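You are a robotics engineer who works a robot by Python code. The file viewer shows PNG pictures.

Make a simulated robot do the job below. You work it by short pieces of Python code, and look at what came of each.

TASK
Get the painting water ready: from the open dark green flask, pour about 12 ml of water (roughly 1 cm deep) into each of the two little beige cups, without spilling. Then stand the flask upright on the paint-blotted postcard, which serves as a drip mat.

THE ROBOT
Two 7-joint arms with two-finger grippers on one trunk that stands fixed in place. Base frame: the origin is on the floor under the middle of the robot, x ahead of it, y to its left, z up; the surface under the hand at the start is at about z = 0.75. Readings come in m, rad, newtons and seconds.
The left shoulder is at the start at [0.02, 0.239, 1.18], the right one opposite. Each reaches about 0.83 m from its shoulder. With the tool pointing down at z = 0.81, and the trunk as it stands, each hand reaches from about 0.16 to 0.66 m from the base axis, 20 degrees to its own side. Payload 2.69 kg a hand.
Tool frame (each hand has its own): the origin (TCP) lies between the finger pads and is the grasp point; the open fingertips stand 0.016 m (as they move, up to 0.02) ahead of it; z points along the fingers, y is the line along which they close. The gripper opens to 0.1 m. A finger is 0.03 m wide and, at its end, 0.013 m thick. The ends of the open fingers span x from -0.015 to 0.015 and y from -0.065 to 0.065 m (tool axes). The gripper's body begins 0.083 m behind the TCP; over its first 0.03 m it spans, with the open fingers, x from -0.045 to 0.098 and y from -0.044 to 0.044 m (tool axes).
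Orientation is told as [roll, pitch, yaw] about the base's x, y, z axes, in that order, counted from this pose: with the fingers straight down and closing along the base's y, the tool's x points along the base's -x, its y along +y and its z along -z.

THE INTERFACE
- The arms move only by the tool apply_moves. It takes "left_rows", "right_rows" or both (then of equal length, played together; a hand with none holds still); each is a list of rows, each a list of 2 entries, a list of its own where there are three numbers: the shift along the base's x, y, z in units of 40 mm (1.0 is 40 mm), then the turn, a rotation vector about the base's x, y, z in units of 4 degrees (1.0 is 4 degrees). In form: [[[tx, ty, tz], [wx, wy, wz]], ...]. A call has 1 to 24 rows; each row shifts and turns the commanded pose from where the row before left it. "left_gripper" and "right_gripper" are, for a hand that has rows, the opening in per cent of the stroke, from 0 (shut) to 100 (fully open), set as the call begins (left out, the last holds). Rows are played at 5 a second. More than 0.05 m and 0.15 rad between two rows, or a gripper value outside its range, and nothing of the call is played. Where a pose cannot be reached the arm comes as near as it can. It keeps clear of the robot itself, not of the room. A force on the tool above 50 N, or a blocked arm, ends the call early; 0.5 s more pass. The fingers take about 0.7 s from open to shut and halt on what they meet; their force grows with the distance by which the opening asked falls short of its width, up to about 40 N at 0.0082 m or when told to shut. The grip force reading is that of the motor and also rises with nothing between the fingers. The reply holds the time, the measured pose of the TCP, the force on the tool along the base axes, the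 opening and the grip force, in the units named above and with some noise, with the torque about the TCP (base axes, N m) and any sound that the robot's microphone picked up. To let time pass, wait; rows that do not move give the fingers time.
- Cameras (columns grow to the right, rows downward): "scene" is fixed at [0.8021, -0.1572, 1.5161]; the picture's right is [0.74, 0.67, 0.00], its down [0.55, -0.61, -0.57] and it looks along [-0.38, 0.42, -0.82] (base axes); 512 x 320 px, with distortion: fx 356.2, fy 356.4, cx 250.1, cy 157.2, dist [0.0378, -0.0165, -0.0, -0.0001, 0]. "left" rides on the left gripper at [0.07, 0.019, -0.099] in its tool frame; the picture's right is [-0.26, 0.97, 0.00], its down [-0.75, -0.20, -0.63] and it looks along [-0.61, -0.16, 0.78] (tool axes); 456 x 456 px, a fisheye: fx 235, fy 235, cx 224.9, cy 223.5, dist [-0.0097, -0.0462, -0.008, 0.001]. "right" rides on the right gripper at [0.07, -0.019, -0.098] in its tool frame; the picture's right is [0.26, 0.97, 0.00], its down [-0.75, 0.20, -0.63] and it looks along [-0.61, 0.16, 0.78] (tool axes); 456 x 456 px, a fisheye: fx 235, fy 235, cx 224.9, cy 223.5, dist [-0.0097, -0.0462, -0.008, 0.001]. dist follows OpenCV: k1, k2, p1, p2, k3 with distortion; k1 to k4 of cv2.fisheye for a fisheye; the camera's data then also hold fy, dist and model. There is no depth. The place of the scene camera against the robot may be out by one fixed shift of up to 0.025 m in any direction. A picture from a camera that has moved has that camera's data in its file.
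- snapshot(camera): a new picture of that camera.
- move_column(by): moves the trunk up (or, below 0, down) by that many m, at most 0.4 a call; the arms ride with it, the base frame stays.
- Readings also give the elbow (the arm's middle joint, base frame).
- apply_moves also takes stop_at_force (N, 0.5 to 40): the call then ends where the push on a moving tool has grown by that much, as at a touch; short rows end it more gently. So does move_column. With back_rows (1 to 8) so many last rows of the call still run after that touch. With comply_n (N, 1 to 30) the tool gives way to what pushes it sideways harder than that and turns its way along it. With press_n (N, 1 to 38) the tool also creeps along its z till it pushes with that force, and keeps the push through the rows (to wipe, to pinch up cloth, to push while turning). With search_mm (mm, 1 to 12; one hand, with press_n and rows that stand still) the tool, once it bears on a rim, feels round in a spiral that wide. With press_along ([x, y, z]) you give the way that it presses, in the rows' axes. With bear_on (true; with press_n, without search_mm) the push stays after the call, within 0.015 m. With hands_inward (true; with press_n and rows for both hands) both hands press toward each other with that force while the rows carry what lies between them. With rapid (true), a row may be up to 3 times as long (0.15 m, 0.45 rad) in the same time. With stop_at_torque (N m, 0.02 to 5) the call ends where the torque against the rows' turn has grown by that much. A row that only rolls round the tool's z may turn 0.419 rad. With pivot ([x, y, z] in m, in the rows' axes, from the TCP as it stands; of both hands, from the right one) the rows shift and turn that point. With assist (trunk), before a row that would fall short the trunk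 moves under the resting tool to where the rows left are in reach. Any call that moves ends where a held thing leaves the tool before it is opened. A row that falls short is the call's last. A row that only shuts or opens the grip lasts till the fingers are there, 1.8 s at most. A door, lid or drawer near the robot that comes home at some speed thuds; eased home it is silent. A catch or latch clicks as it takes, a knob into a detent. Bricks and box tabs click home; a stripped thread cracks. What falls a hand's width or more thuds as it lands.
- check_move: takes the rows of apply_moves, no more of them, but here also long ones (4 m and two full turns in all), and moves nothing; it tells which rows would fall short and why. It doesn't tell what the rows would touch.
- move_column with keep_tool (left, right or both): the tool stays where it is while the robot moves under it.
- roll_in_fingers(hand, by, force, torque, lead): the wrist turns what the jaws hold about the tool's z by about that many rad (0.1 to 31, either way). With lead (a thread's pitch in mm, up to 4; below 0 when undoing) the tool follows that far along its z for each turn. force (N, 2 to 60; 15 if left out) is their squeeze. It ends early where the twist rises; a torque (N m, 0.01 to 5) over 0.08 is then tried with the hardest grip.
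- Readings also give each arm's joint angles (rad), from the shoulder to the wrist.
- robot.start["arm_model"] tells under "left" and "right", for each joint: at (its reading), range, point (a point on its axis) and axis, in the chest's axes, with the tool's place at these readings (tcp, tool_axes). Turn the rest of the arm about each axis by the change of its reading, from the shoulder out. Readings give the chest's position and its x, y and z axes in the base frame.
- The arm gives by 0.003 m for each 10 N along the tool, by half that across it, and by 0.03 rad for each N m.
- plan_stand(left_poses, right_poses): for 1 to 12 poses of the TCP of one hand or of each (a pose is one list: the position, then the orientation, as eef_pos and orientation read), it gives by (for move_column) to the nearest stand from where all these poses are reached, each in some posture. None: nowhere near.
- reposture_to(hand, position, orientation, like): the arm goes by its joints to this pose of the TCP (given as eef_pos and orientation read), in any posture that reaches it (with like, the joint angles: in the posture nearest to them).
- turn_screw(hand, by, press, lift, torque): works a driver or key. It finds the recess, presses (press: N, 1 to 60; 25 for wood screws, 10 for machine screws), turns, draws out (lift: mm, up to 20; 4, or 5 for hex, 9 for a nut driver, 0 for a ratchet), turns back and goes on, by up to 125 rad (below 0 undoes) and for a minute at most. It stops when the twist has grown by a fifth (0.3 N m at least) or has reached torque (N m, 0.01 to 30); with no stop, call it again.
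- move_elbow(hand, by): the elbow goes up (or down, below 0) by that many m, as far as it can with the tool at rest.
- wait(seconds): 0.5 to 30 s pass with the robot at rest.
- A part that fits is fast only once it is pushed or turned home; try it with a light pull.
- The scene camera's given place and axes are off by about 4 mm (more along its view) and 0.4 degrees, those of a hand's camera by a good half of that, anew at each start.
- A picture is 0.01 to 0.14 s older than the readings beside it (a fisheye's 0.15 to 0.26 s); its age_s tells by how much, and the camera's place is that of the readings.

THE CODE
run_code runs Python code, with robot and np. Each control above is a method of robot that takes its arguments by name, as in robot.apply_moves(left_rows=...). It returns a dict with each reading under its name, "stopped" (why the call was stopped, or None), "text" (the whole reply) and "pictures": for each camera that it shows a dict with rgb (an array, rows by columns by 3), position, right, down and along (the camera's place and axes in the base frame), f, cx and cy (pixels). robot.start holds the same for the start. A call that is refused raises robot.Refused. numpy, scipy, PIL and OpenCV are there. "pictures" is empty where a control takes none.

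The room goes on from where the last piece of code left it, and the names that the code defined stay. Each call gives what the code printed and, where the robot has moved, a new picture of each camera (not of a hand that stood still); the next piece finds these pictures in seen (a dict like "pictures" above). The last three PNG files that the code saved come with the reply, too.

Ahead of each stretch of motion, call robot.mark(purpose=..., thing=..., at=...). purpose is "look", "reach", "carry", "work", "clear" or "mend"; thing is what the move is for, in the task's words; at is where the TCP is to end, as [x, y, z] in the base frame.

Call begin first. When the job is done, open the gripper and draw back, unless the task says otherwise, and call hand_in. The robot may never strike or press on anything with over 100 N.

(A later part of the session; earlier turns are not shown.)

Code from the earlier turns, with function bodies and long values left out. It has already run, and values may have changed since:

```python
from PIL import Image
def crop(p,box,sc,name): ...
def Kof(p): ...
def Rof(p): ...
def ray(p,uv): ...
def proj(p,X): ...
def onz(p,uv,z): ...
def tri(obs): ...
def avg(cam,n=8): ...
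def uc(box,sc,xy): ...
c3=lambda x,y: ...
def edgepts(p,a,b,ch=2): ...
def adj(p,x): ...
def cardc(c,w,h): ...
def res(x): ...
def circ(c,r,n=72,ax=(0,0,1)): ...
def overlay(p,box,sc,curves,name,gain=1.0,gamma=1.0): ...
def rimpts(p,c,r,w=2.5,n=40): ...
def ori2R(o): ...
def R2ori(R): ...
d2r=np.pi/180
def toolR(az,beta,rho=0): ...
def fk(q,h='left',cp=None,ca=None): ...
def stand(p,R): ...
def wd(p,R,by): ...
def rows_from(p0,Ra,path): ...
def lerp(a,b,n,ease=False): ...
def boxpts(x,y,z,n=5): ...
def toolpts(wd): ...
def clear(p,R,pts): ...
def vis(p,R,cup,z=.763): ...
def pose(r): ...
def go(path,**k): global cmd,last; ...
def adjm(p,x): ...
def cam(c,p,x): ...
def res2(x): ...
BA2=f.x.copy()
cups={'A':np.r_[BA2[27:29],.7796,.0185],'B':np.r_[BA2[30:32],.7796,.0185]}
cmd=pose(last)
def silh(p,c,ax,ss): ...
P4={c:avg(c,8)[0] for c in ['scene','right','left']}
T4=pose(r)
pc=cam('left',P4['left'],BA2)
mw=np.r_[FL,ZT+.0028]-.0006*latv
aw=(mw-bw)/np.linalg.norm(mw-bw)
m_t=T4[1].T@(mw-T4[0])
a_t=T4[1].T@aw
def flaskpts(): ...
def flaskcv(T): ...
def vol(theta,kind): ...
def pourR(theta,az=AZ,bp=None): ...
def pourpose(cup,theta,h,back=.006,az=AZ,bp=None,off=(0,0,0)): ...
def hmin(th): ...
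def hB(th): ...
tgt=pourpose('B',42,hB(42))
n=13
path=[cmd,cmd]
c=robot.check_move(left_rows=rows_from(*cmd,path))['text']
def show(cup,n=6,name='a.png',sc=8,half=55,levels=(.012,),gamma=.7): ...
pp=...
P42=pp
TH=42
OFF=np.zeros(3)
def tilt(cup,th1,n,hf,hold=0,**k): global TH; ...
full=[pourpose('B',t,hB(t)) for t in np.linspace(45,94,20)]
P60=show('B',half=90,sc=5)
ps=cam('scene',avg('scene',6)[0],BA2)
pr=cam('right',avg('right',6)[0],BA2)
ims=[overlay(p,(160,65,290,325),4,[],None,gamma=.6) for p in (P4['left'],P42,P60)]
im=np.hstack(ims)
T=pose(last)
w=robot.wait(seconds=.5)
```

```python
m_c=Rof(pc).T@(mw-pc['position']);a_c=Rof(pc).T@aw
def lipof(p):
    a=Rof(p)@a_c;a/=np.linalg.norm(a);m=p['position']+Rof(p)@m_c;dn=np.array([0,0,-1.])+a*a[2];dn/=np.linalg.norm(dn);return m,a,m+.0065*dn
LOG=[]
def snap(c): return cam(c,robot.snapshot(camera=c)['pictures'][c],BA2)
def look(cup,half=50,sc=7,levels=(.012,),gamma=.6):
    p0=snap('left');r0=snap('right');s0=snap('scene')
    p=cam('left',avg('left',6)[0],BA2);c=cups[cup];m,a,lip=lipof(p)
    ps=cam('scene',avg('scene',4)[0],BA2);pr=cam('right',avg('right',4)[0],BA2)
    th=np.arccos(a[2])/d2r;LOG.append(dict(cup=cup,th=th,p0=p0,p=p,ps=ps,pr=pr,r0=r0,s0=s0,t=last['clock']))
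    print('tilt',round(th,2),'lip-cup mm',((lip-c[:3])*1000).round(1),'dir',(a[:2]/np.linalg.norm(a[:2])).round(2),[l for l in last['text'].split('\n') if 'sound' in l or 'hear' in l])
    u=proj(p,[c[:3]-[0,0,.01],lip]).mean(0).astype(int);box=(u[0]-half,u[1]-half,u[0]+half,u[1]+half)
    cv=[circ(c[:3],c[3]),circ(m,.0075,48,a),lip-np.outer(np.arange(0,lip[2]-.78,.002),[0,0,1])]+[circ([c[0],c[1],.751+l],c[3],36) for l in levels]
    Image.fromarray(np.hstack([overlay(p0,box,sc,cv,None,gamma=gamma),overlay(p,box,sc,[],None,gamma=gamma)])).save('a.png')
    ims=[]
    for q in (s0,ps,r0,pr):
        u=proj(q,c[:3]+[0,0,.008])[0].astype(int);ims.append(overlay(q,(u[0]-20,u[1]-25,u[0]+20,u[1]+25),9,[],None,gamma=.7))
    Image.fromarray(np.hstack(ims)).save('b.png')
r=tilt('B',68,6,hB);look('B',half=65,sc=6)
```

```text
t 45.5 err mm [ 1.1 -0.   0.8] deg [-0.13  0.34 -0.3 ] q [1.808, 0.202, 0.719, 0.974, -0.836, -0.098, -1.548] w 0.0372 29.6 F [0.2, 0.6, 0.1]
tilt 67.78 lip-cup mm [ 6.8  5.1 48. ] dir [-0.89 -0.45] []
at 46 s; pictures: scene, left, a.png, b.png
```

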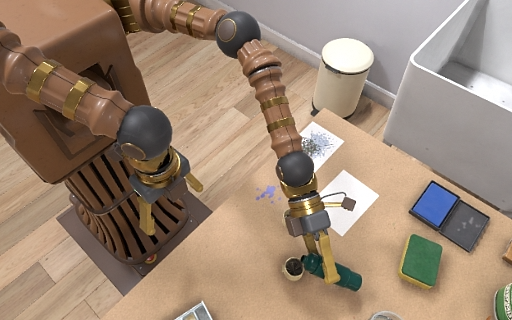

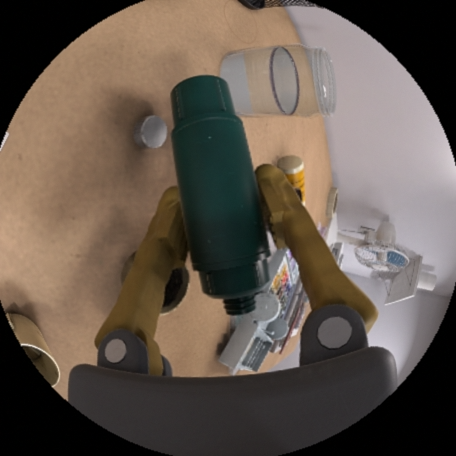

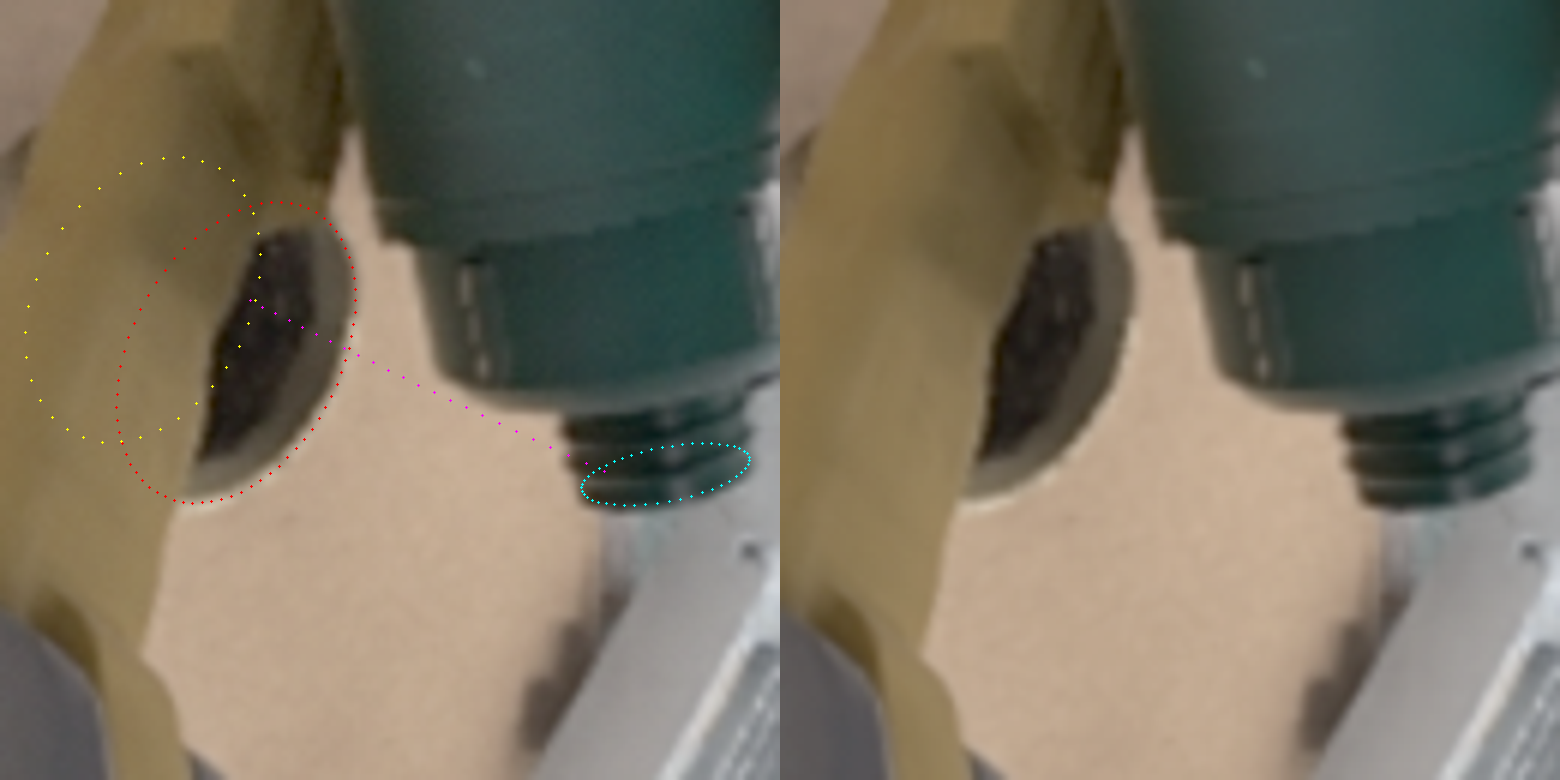

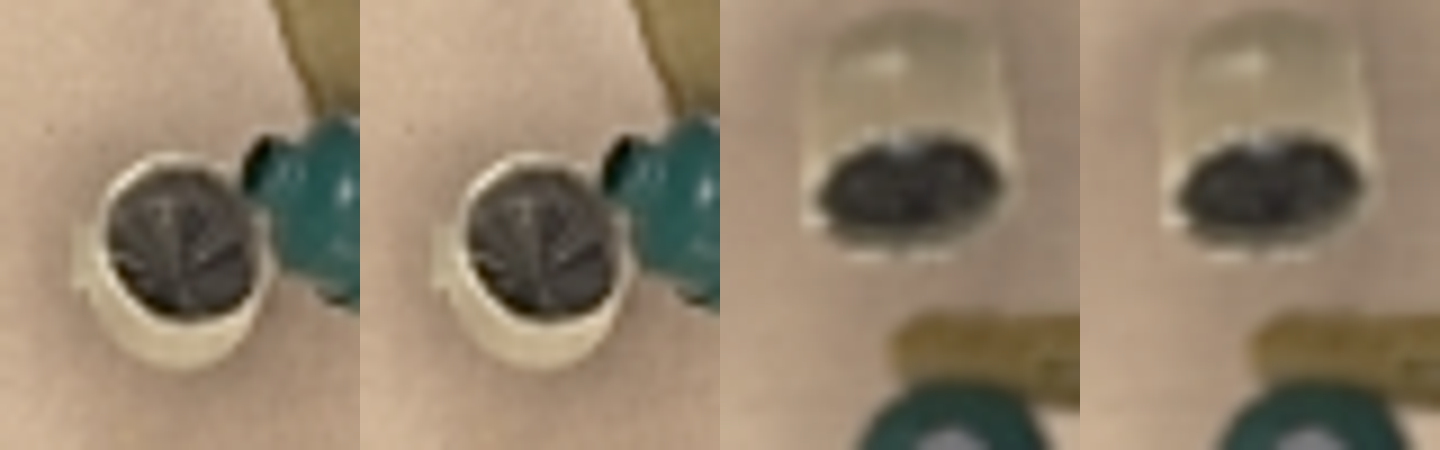

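```python
OFF=np.array([-.001,-.0018,0])
r=tilt('B',73,5,hB);look('B',half=55,sc=7)
```

```text
t 47.1 err mm [ 0.1 -0.4  0.9] deg [-0.01  0.3  -0.48] q [1.784, 0.194, 0.733, 0.953, -0.895, -0.098, -1.634] w 0.0372 29.8 F [0.3, -0.4, -0.2]
tilt 72.79 lip-cup mm [ 6.6  2.1 35.8] dir [-0.91 -0.41] []
at 47 s; pictures: scene, left, a.png, b.png
```

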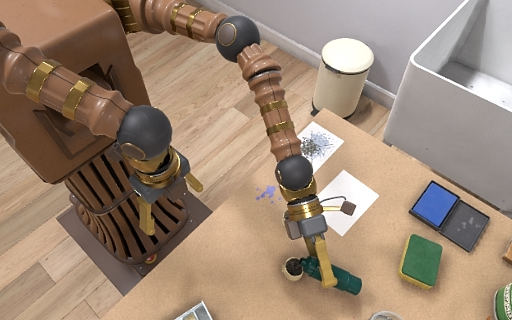

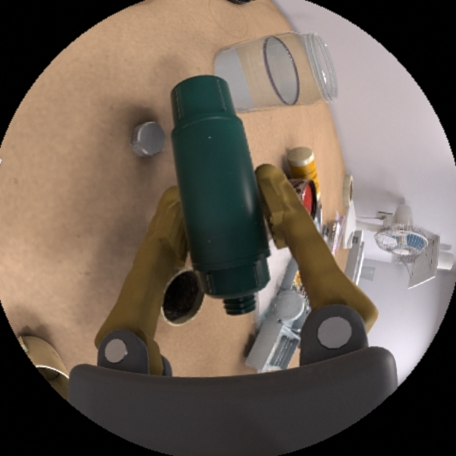

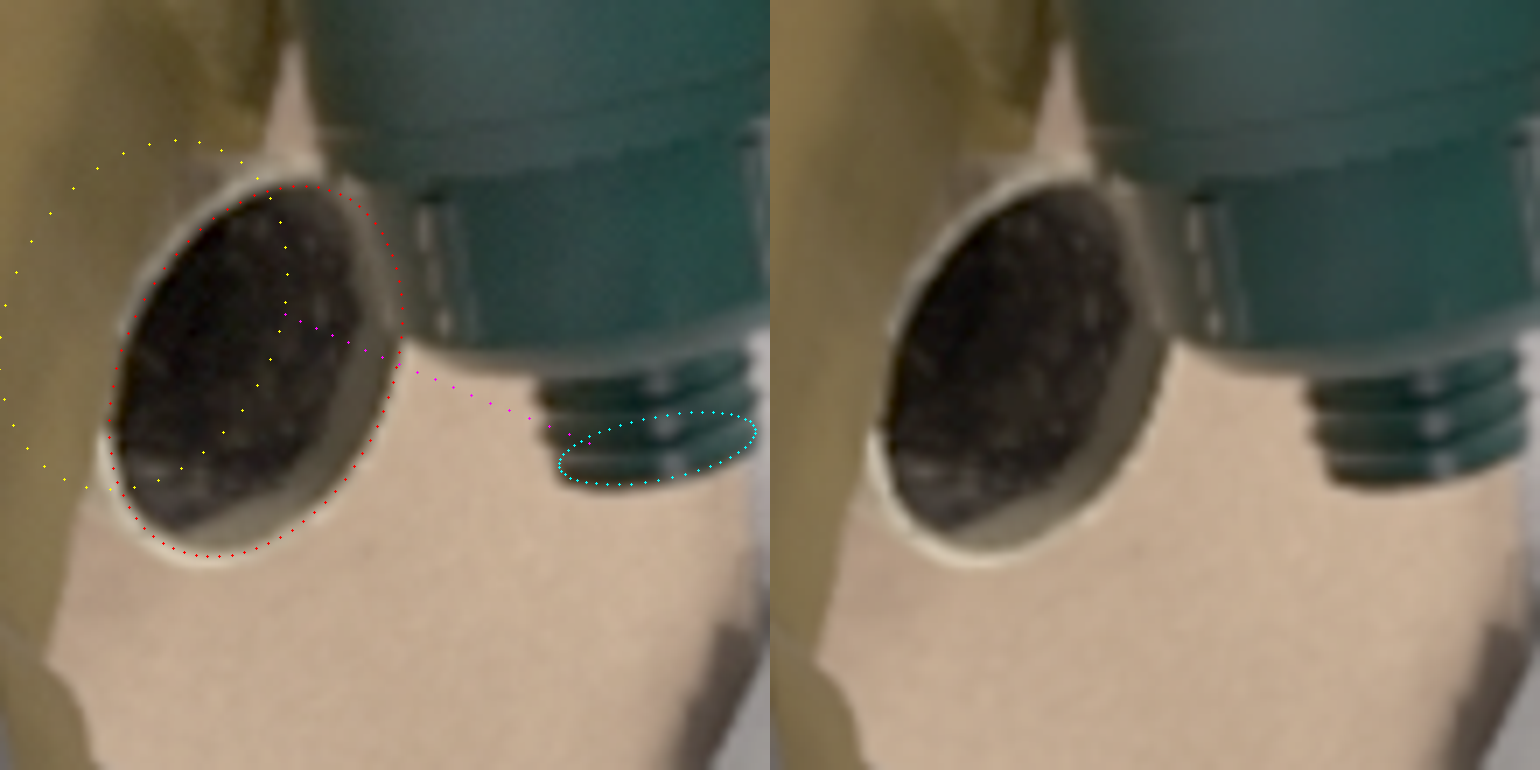

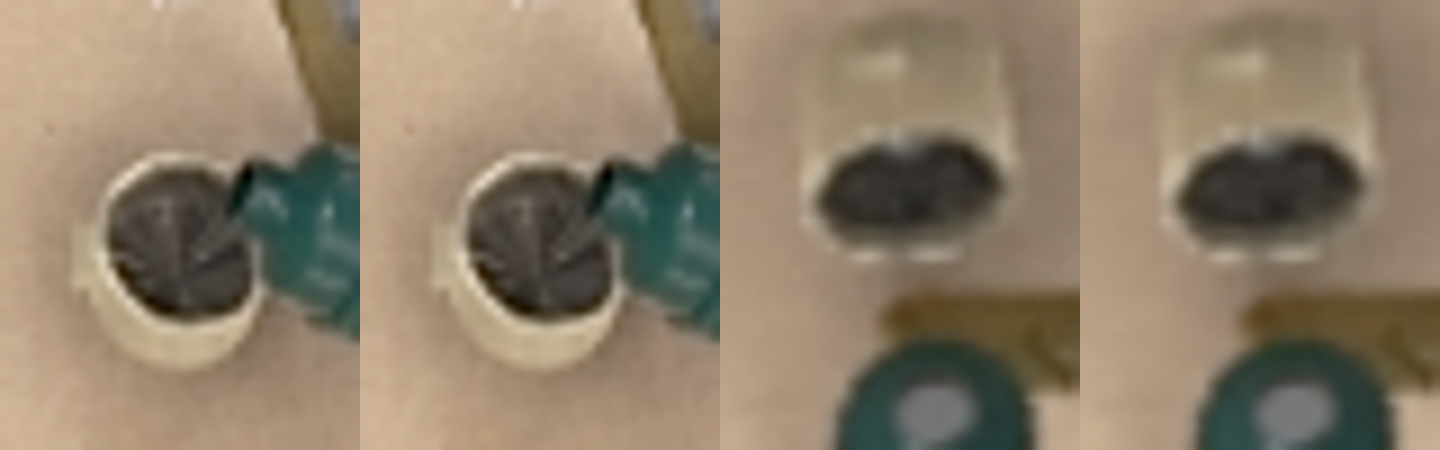

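```python
_hB=hB
def hB(th): return max(_hB(th),.025)
r=tilt('B',76,4,hB);look('B',half=50,sc=7)
```

```text
t 49.3 err mm [ 0.  -0.6  1.7] deg [-0.08  0.26 -0.31] q [1.773, 0.188, 0.737, 0.944, -0.927, -0.094, -1.684] w 0.0372 30.5 F [-1.2, 0.4, -0.9]
tilt 75.89 lip-cup mm [ 6.4  1.6 29.7] dir [-0.92 -0.38] []
at 50 s; pictures: scene, left, a.png, b.png
```

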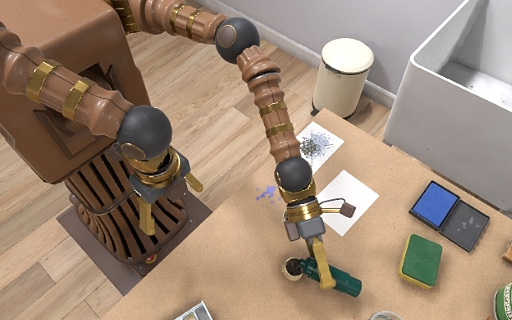

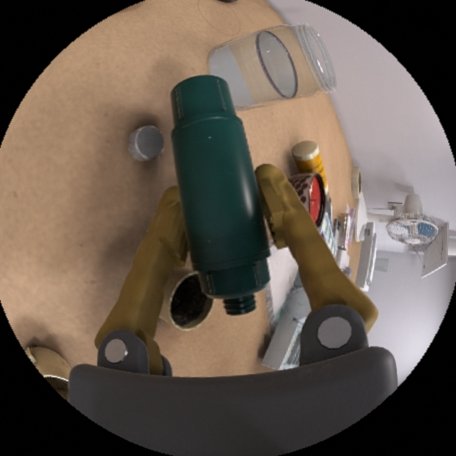

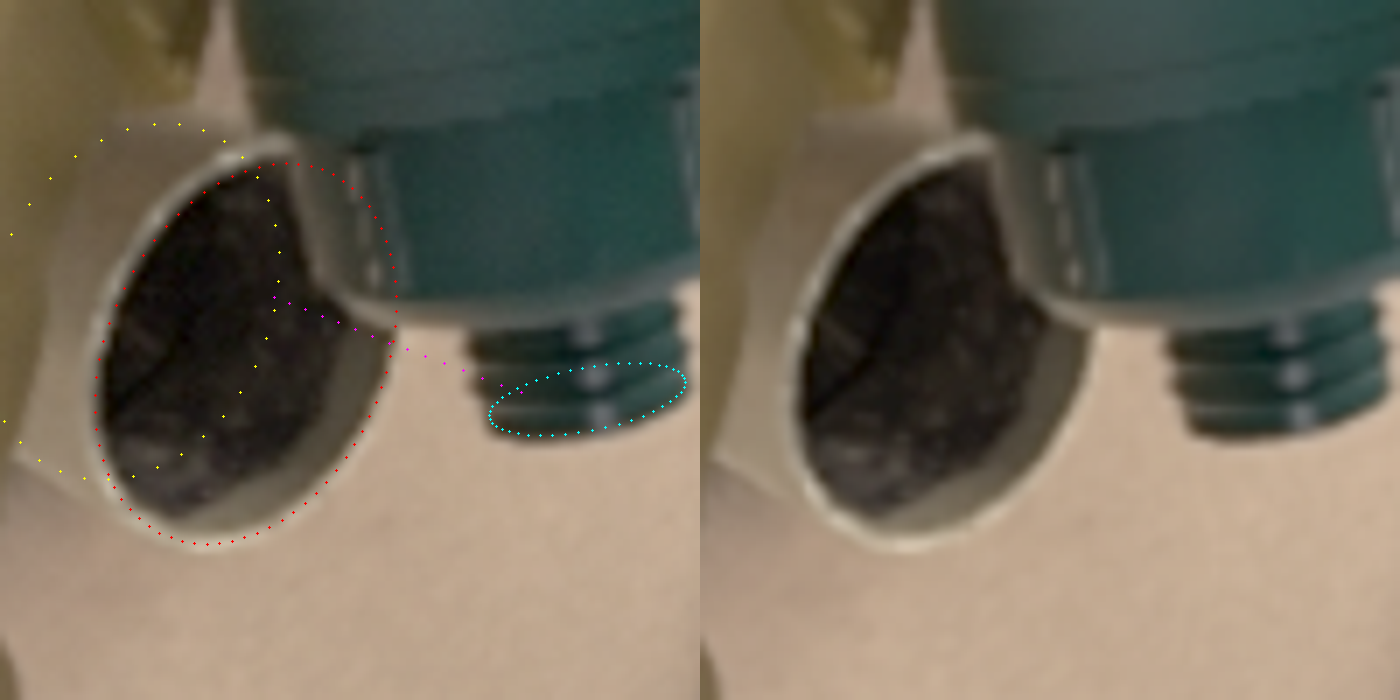

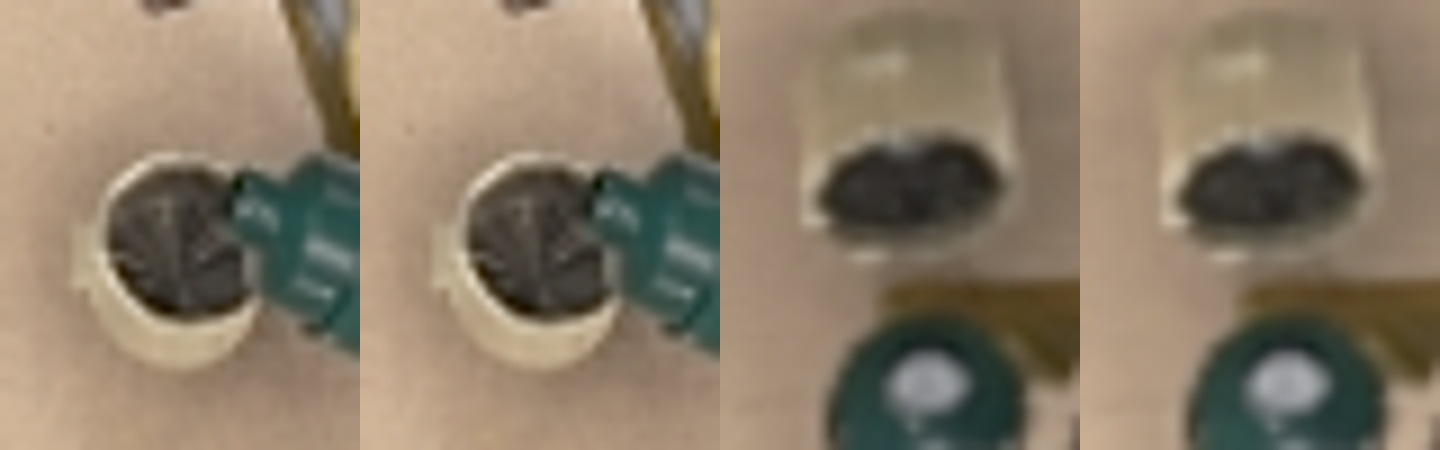

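```python
r=tilt('B',78,3,hB);look('B',half=50,sc=7,levels=(0,.012))
```

```text
t 50.7 err mm [-0.4  0.1  1.5] deg [-0.13  0.32 -0.56] q [1.758, 0.194, 0.77, 0.932, -0.953, -0.113, -1.74] w 0.0372 30.2 F [-0.1, 0.1, -1.3]
tilt 77.71 lip-cup mm [ 4.8  1.6 26.6] dir [-0.93 -0.36] []
at 52 s; pictures: scene, a.png, b.png
```

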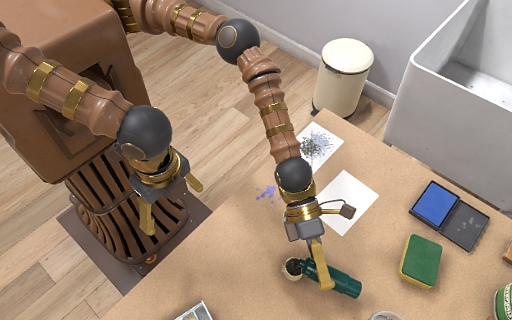

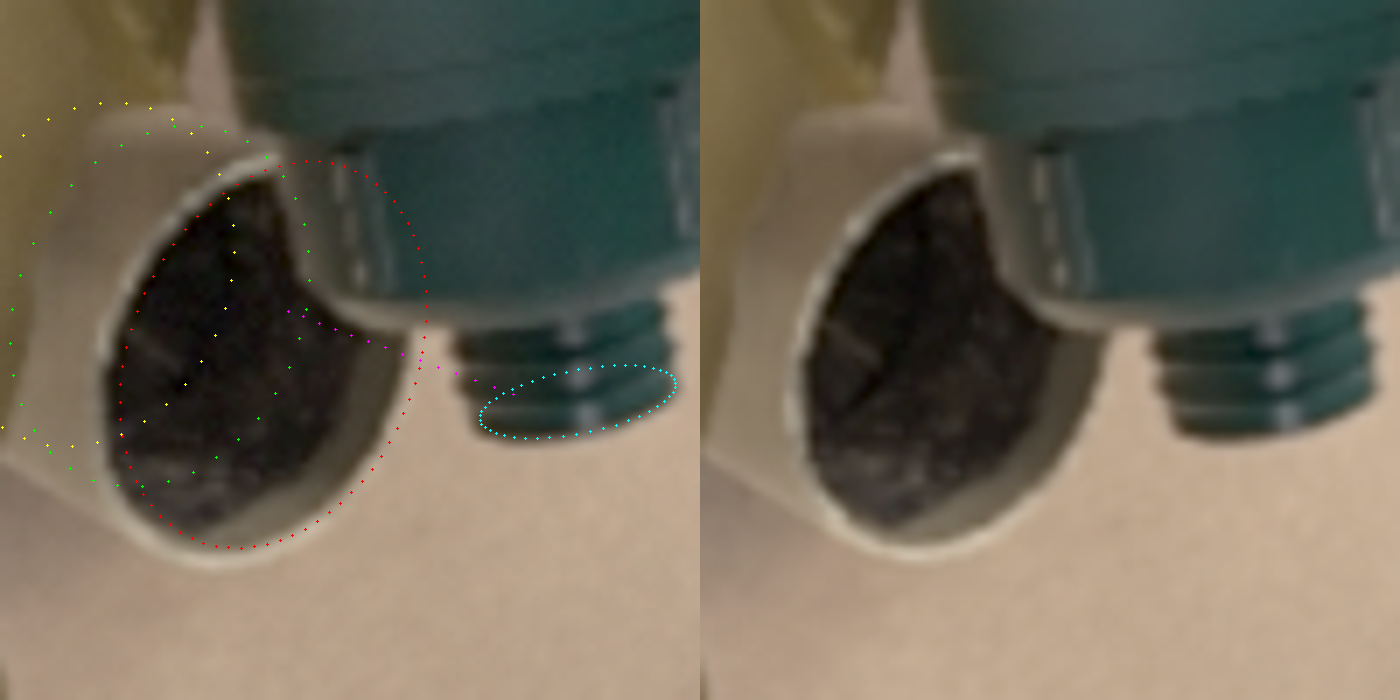

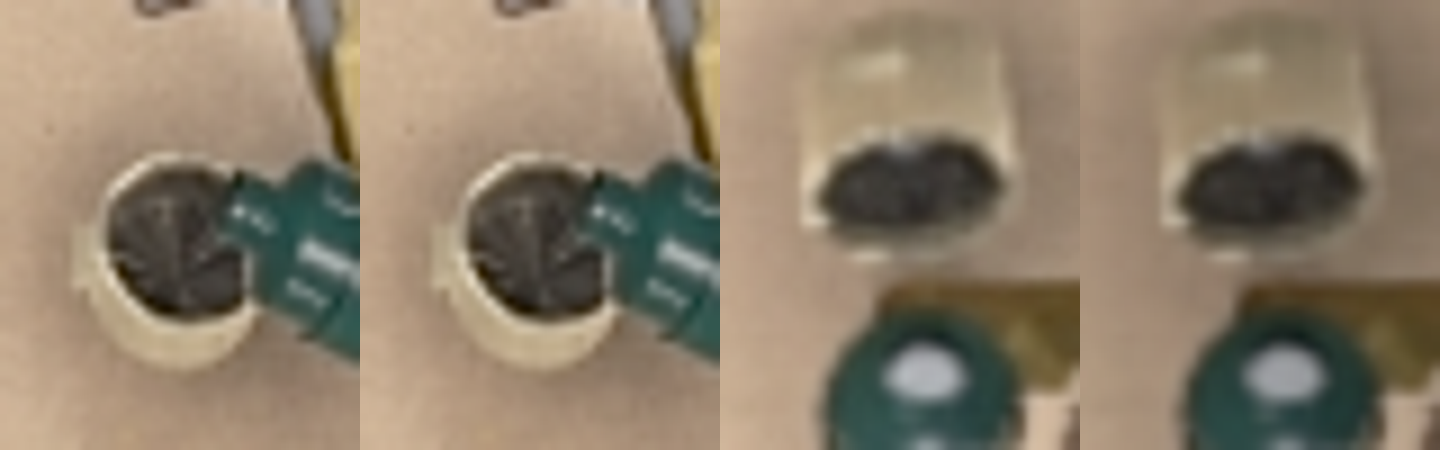

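```python
r=tilt('B',80,3,hB);look('B',half=50,sc=7,levels=(0,.012))
```

```text
t 53.0 err mm [-0.4  0.5  2.1] deg [-0.29  0.29 -0.5 ] q [1.763, 0.194, 0.766, 0.937, -0.976, -0.108, -1.768] w 0.0372 30.0 F [0.6, 0.3, -0.3]
tilt 79.79 lip-cup mm [ 6.4  1.  27.3] dir [-0.94 -0.34] []
at 54 s; pictures: scene, a.png, b.png
```

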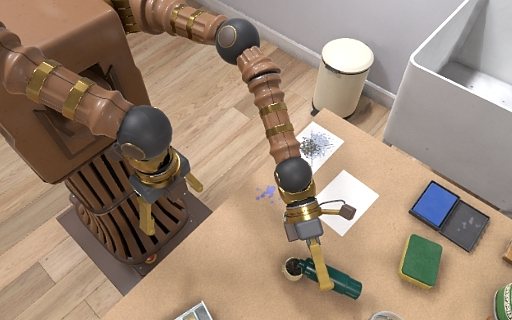

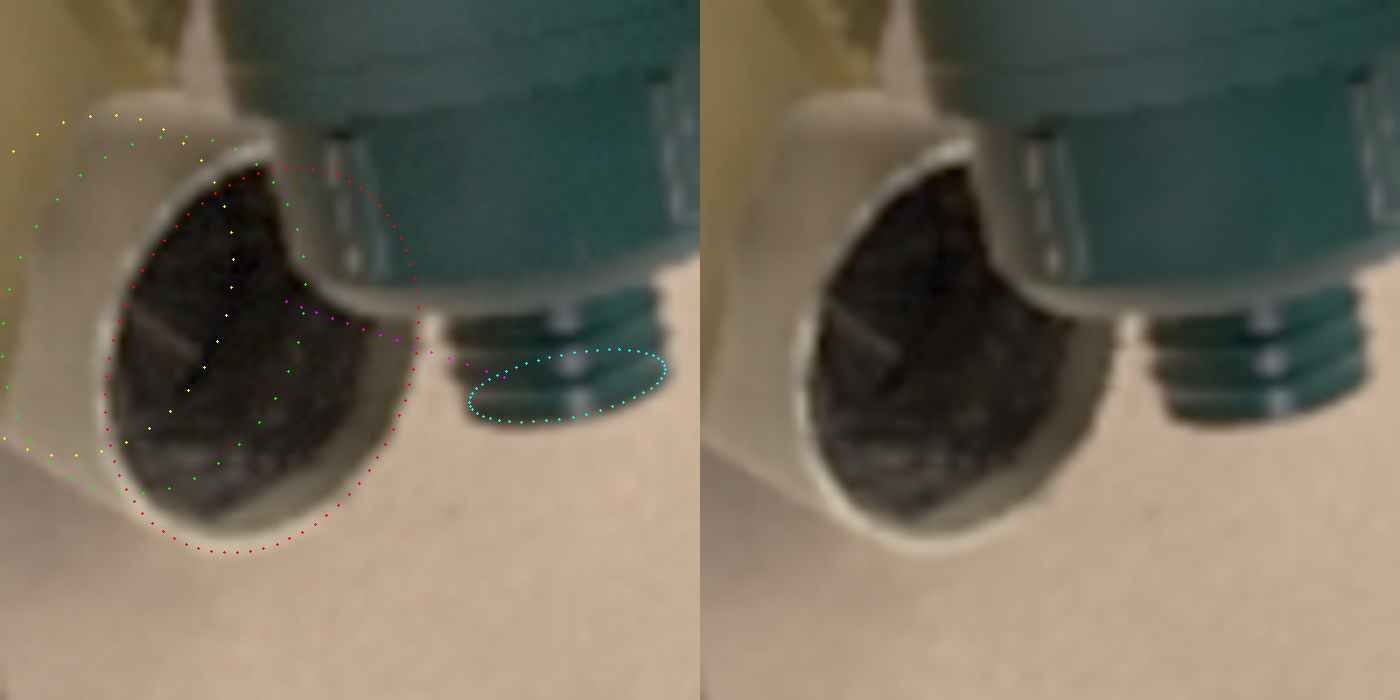

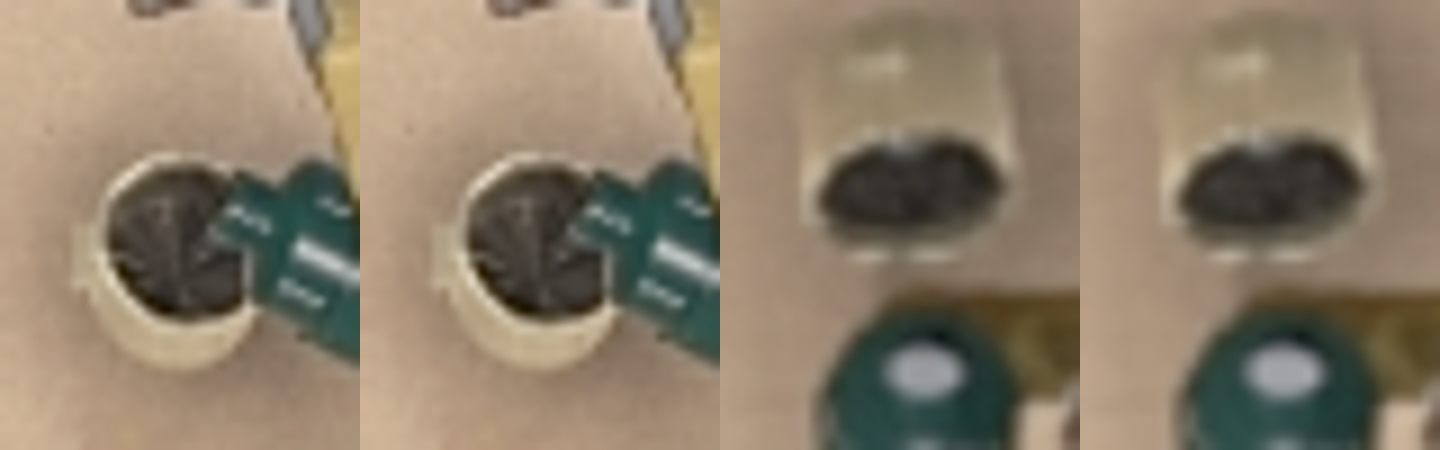

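```python
r=tilt('B',81.8,3,hB);look('B',half=50,sc=7,levels=(0,.012))
```

```text
t 54.6 err mm [-0.7 -1.1  1.4] deg [-0.11  0.36 -0.31] q [1.766, 0.187, 0.761, 0.934, -0.995, -0.113, -1.789] w 0.0372 29.9 F [0.0, 0.0, -1.1]
tilt 81.6 lip-cup mm [ 5.   1.3 28. ] dir [-0.95 -0.32] []
at 55 s; pictures: scene, a.png, b.png
```

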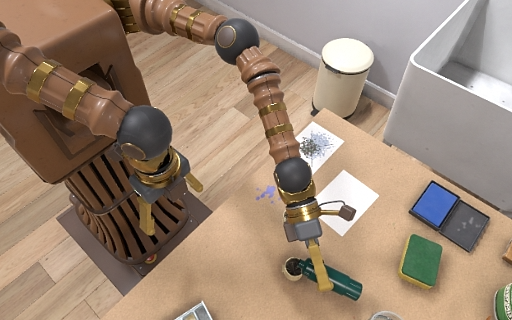

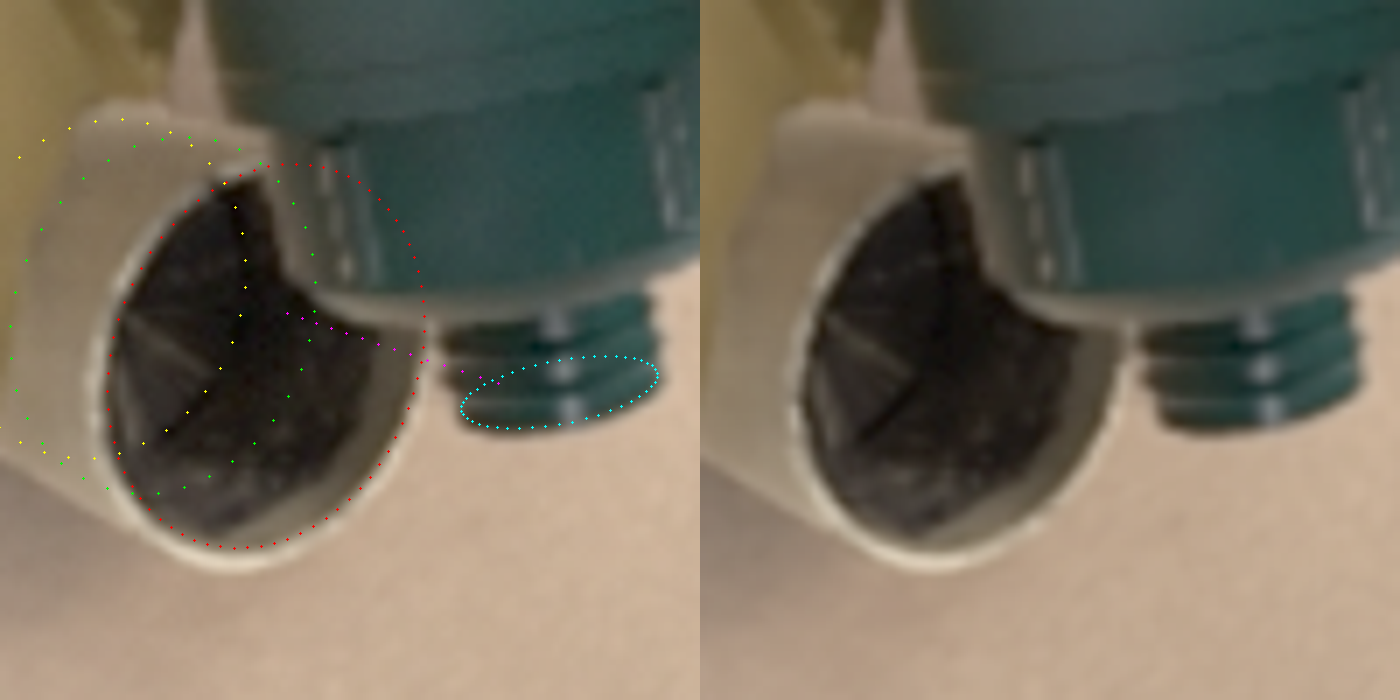

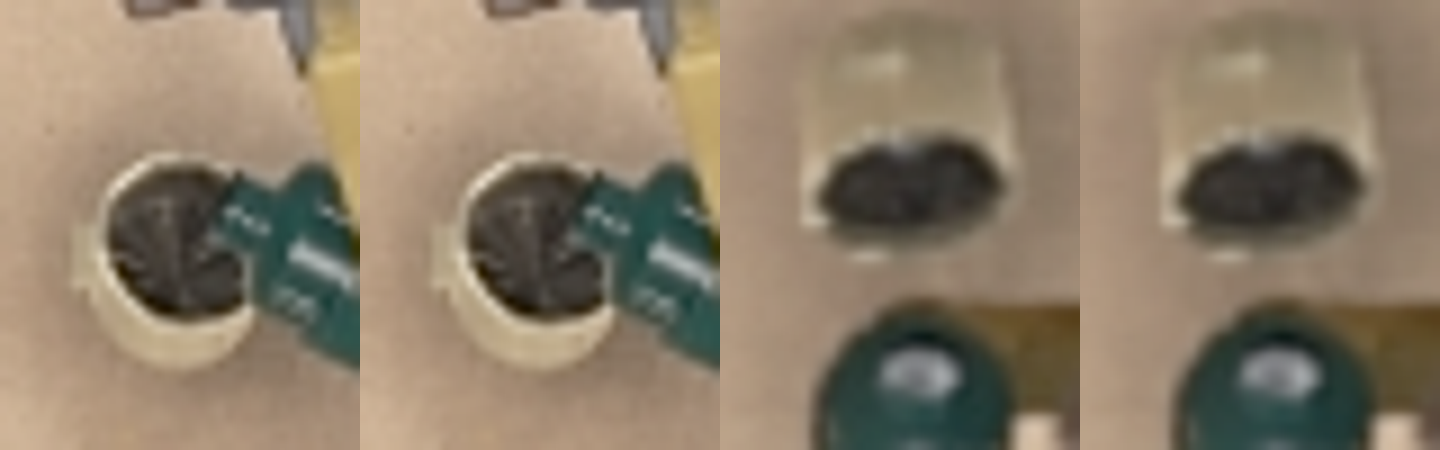

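```python
def hB(th): return max(_hB(th),np.interp(th,[82,85],[.025,.023]))
r=tilt('B',83.6,3,hB);look('B',half=50,sc=7,levels=(0,.012))
```

```text
t 56.2 err mm [-1.  -0.7  2. ] deg [ 0.03  0.34 -0.56] q [1.754, 0.192, 0.794, 0.922, -1.019, -0.133, -1.85] w 0.0372 29.4 F [-0.3, -0.8, 0.1]
tilt 83.3 lip-cup mm [ 5.2  2.8 27.1] dir [-0.96 -0.29] []
at 57 s; pictures: scene, a.png, b.png
```

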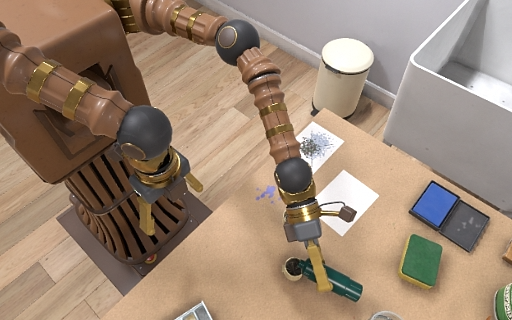

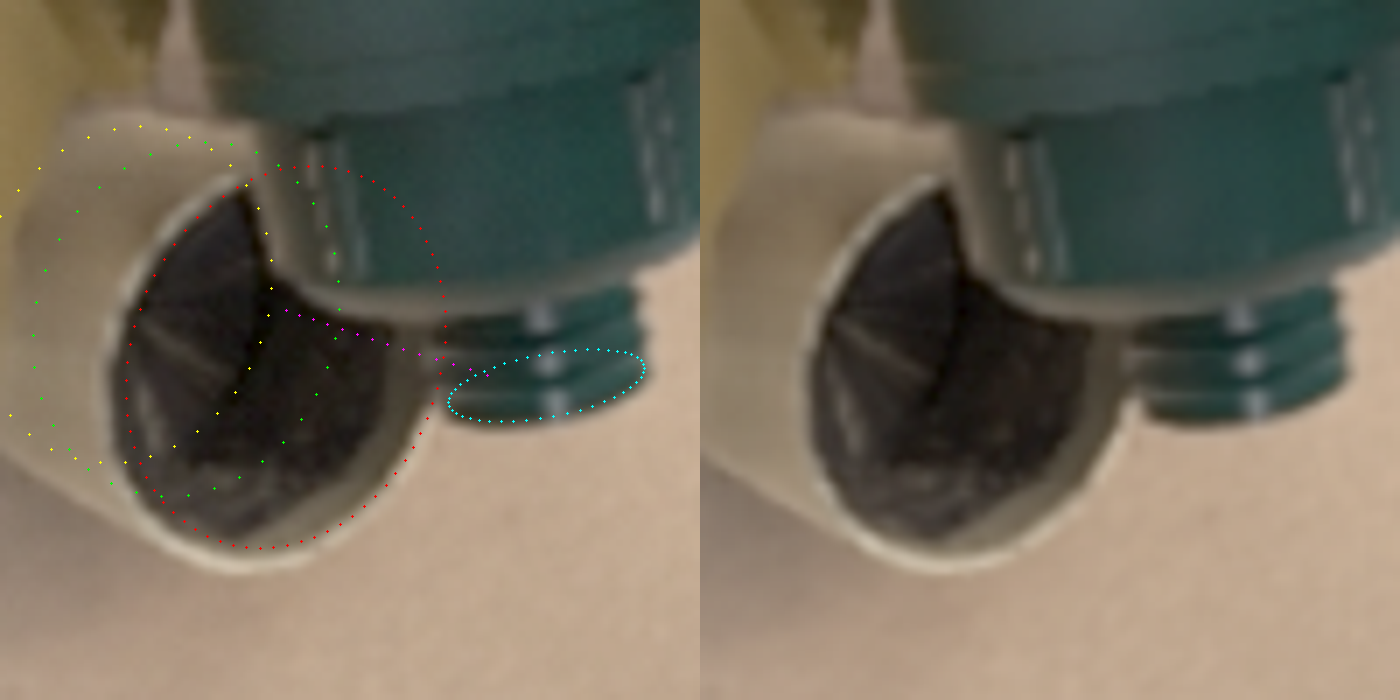

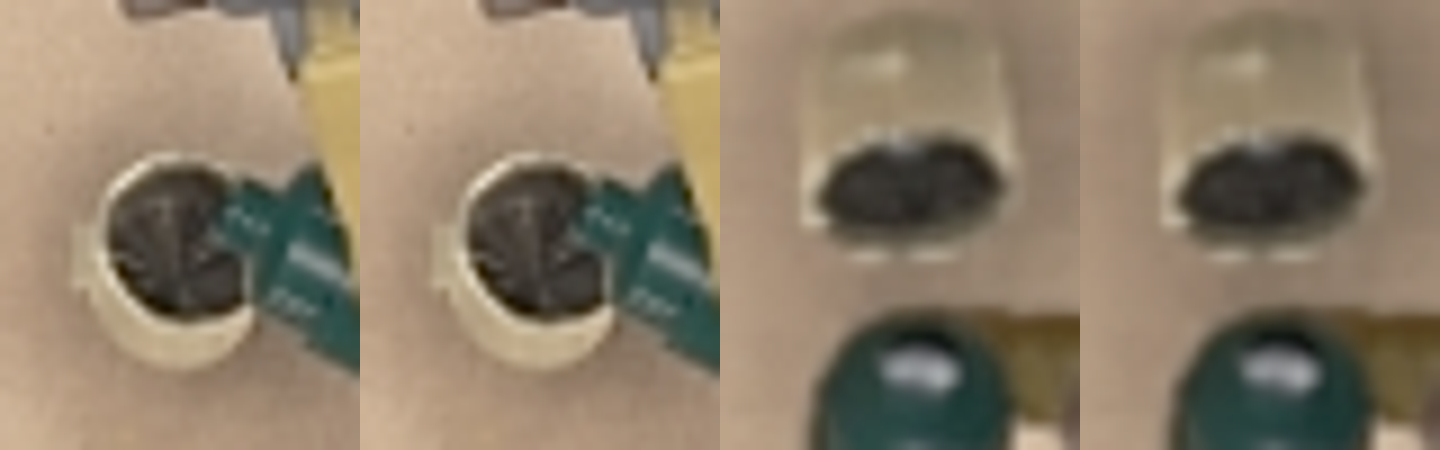

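```python
r=tilt('B',85.4,3,hB);look('B',half=50,sc=7,levels=(0,.012))
```

```text
t 57.7 err mm [ 0.2 -0.5  1.1] deg [-0.26  0.49 -0.61] q [1.747, 0.195, 0.819, 0.916, -1.038, -0.145, -1.902] w 0.0372 29.5 F [0.2, -0.6, -1.0]
tilt 84.97 lip-cup mm [ 5.6  0.9 24.6] dir [-0.97 -0.26] []
at 58 s; pictures: scene, a.png, b.png
```

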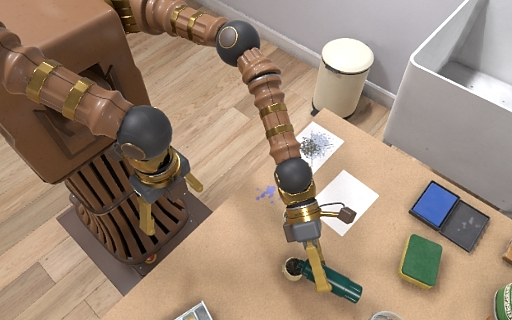

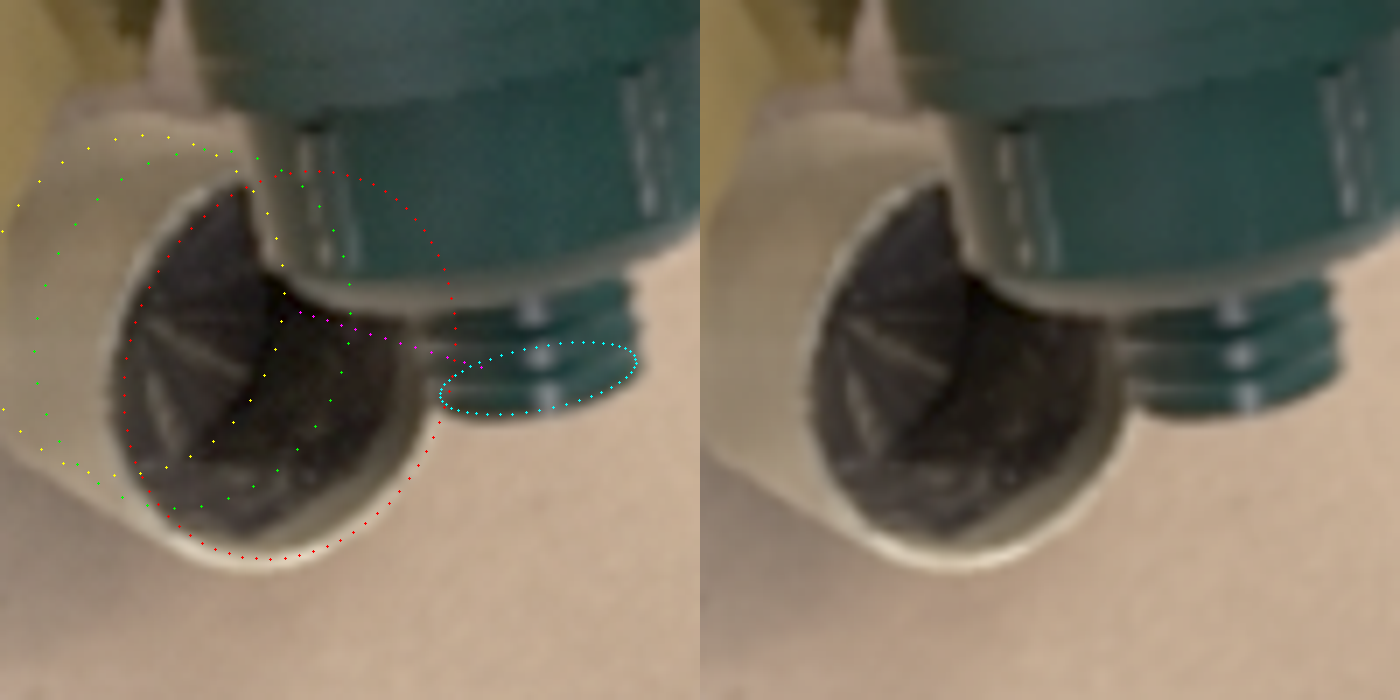

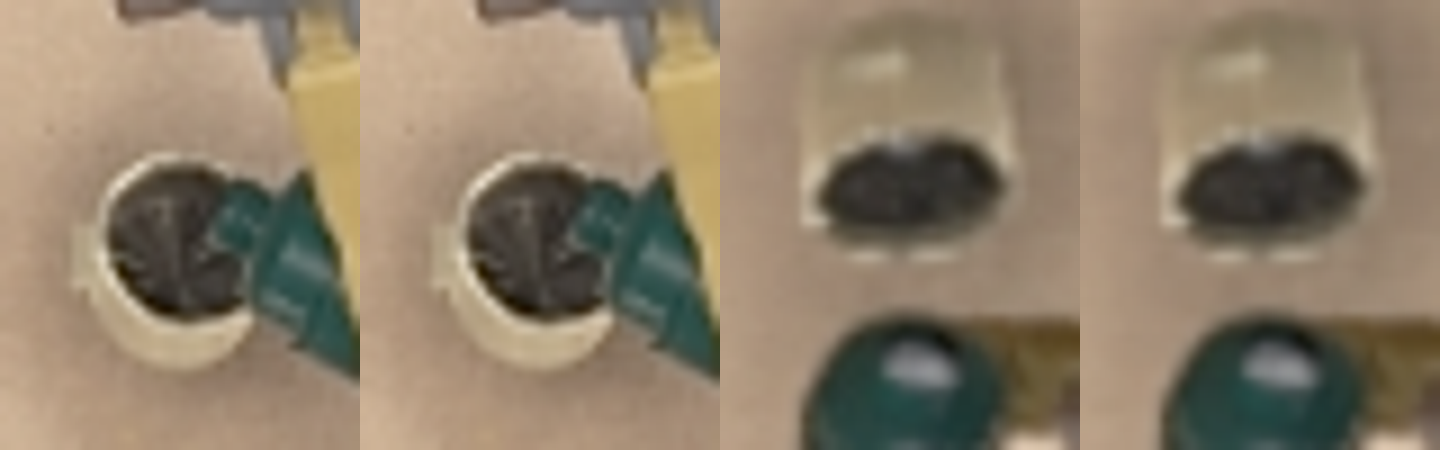

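```python
r=tilt('B',87.1,3,hB);look('B',half=50,sc=7,levels=(0,.012))
```

```text
t 59.1 err mm [-0.7 -0.4  0. ] deg [-0.6   0.4  -0.57] q [1.749, 0.192, 0.815, 0.916, -1.056, -0.14, -1.929] w 0.0372 30.2 F [-0.1, -0.4, -1.6]
tilt 86.84 lip-cup mm [ 6.   1.2 25.7] dir [-0.97 -0.24] []
at 60 s; pictures: scene, a.png, b.png
```

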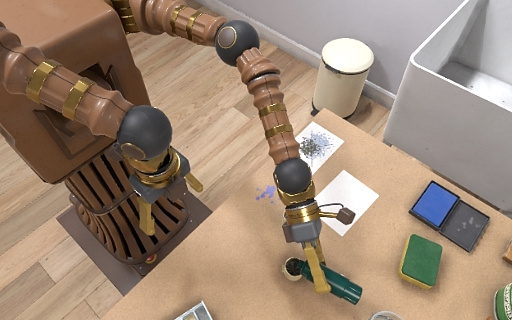

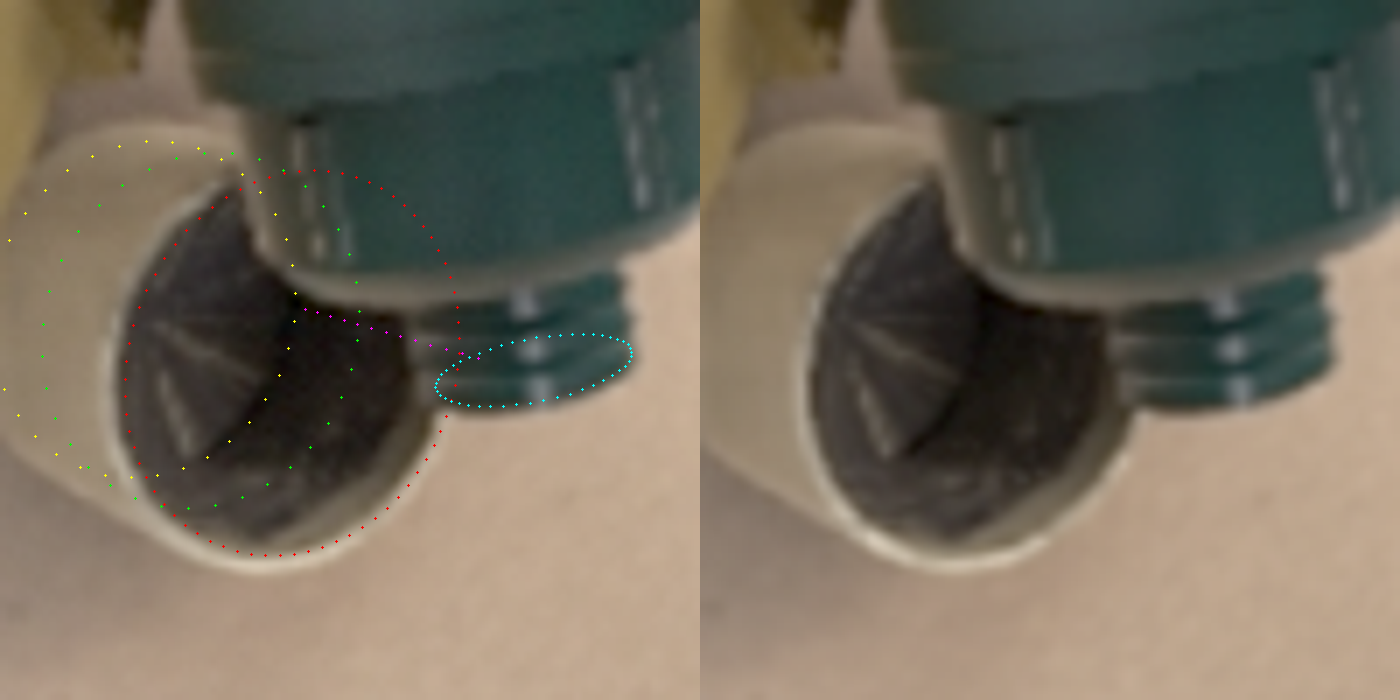

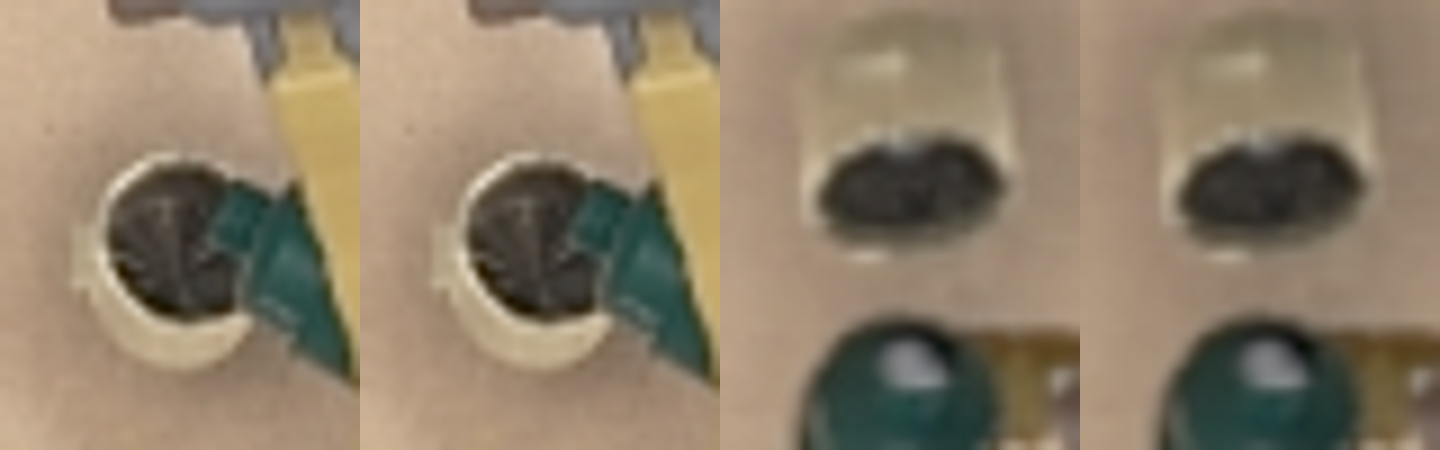

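```python
r=tilt('B',88.6,3,hB);look('B',half=50,sc=7,levels=(0,.012))
```

```text
t 61.1 err mm [-0.9 -0.4  2.3] deg [-0.4   0.27 -0.52] q [1.754, 0.188, 0.812, 0.918, -1.073, -0.14, -1.951] w 0.0372 29.6 F [0.4, -0.2, -0.6]
tilt 88.38 lip-cup mm [ 6.1 -0.1 25.4] dir [-0.98 -0.21] []
at 62 s; pictures: scene, a.png, b.png
```

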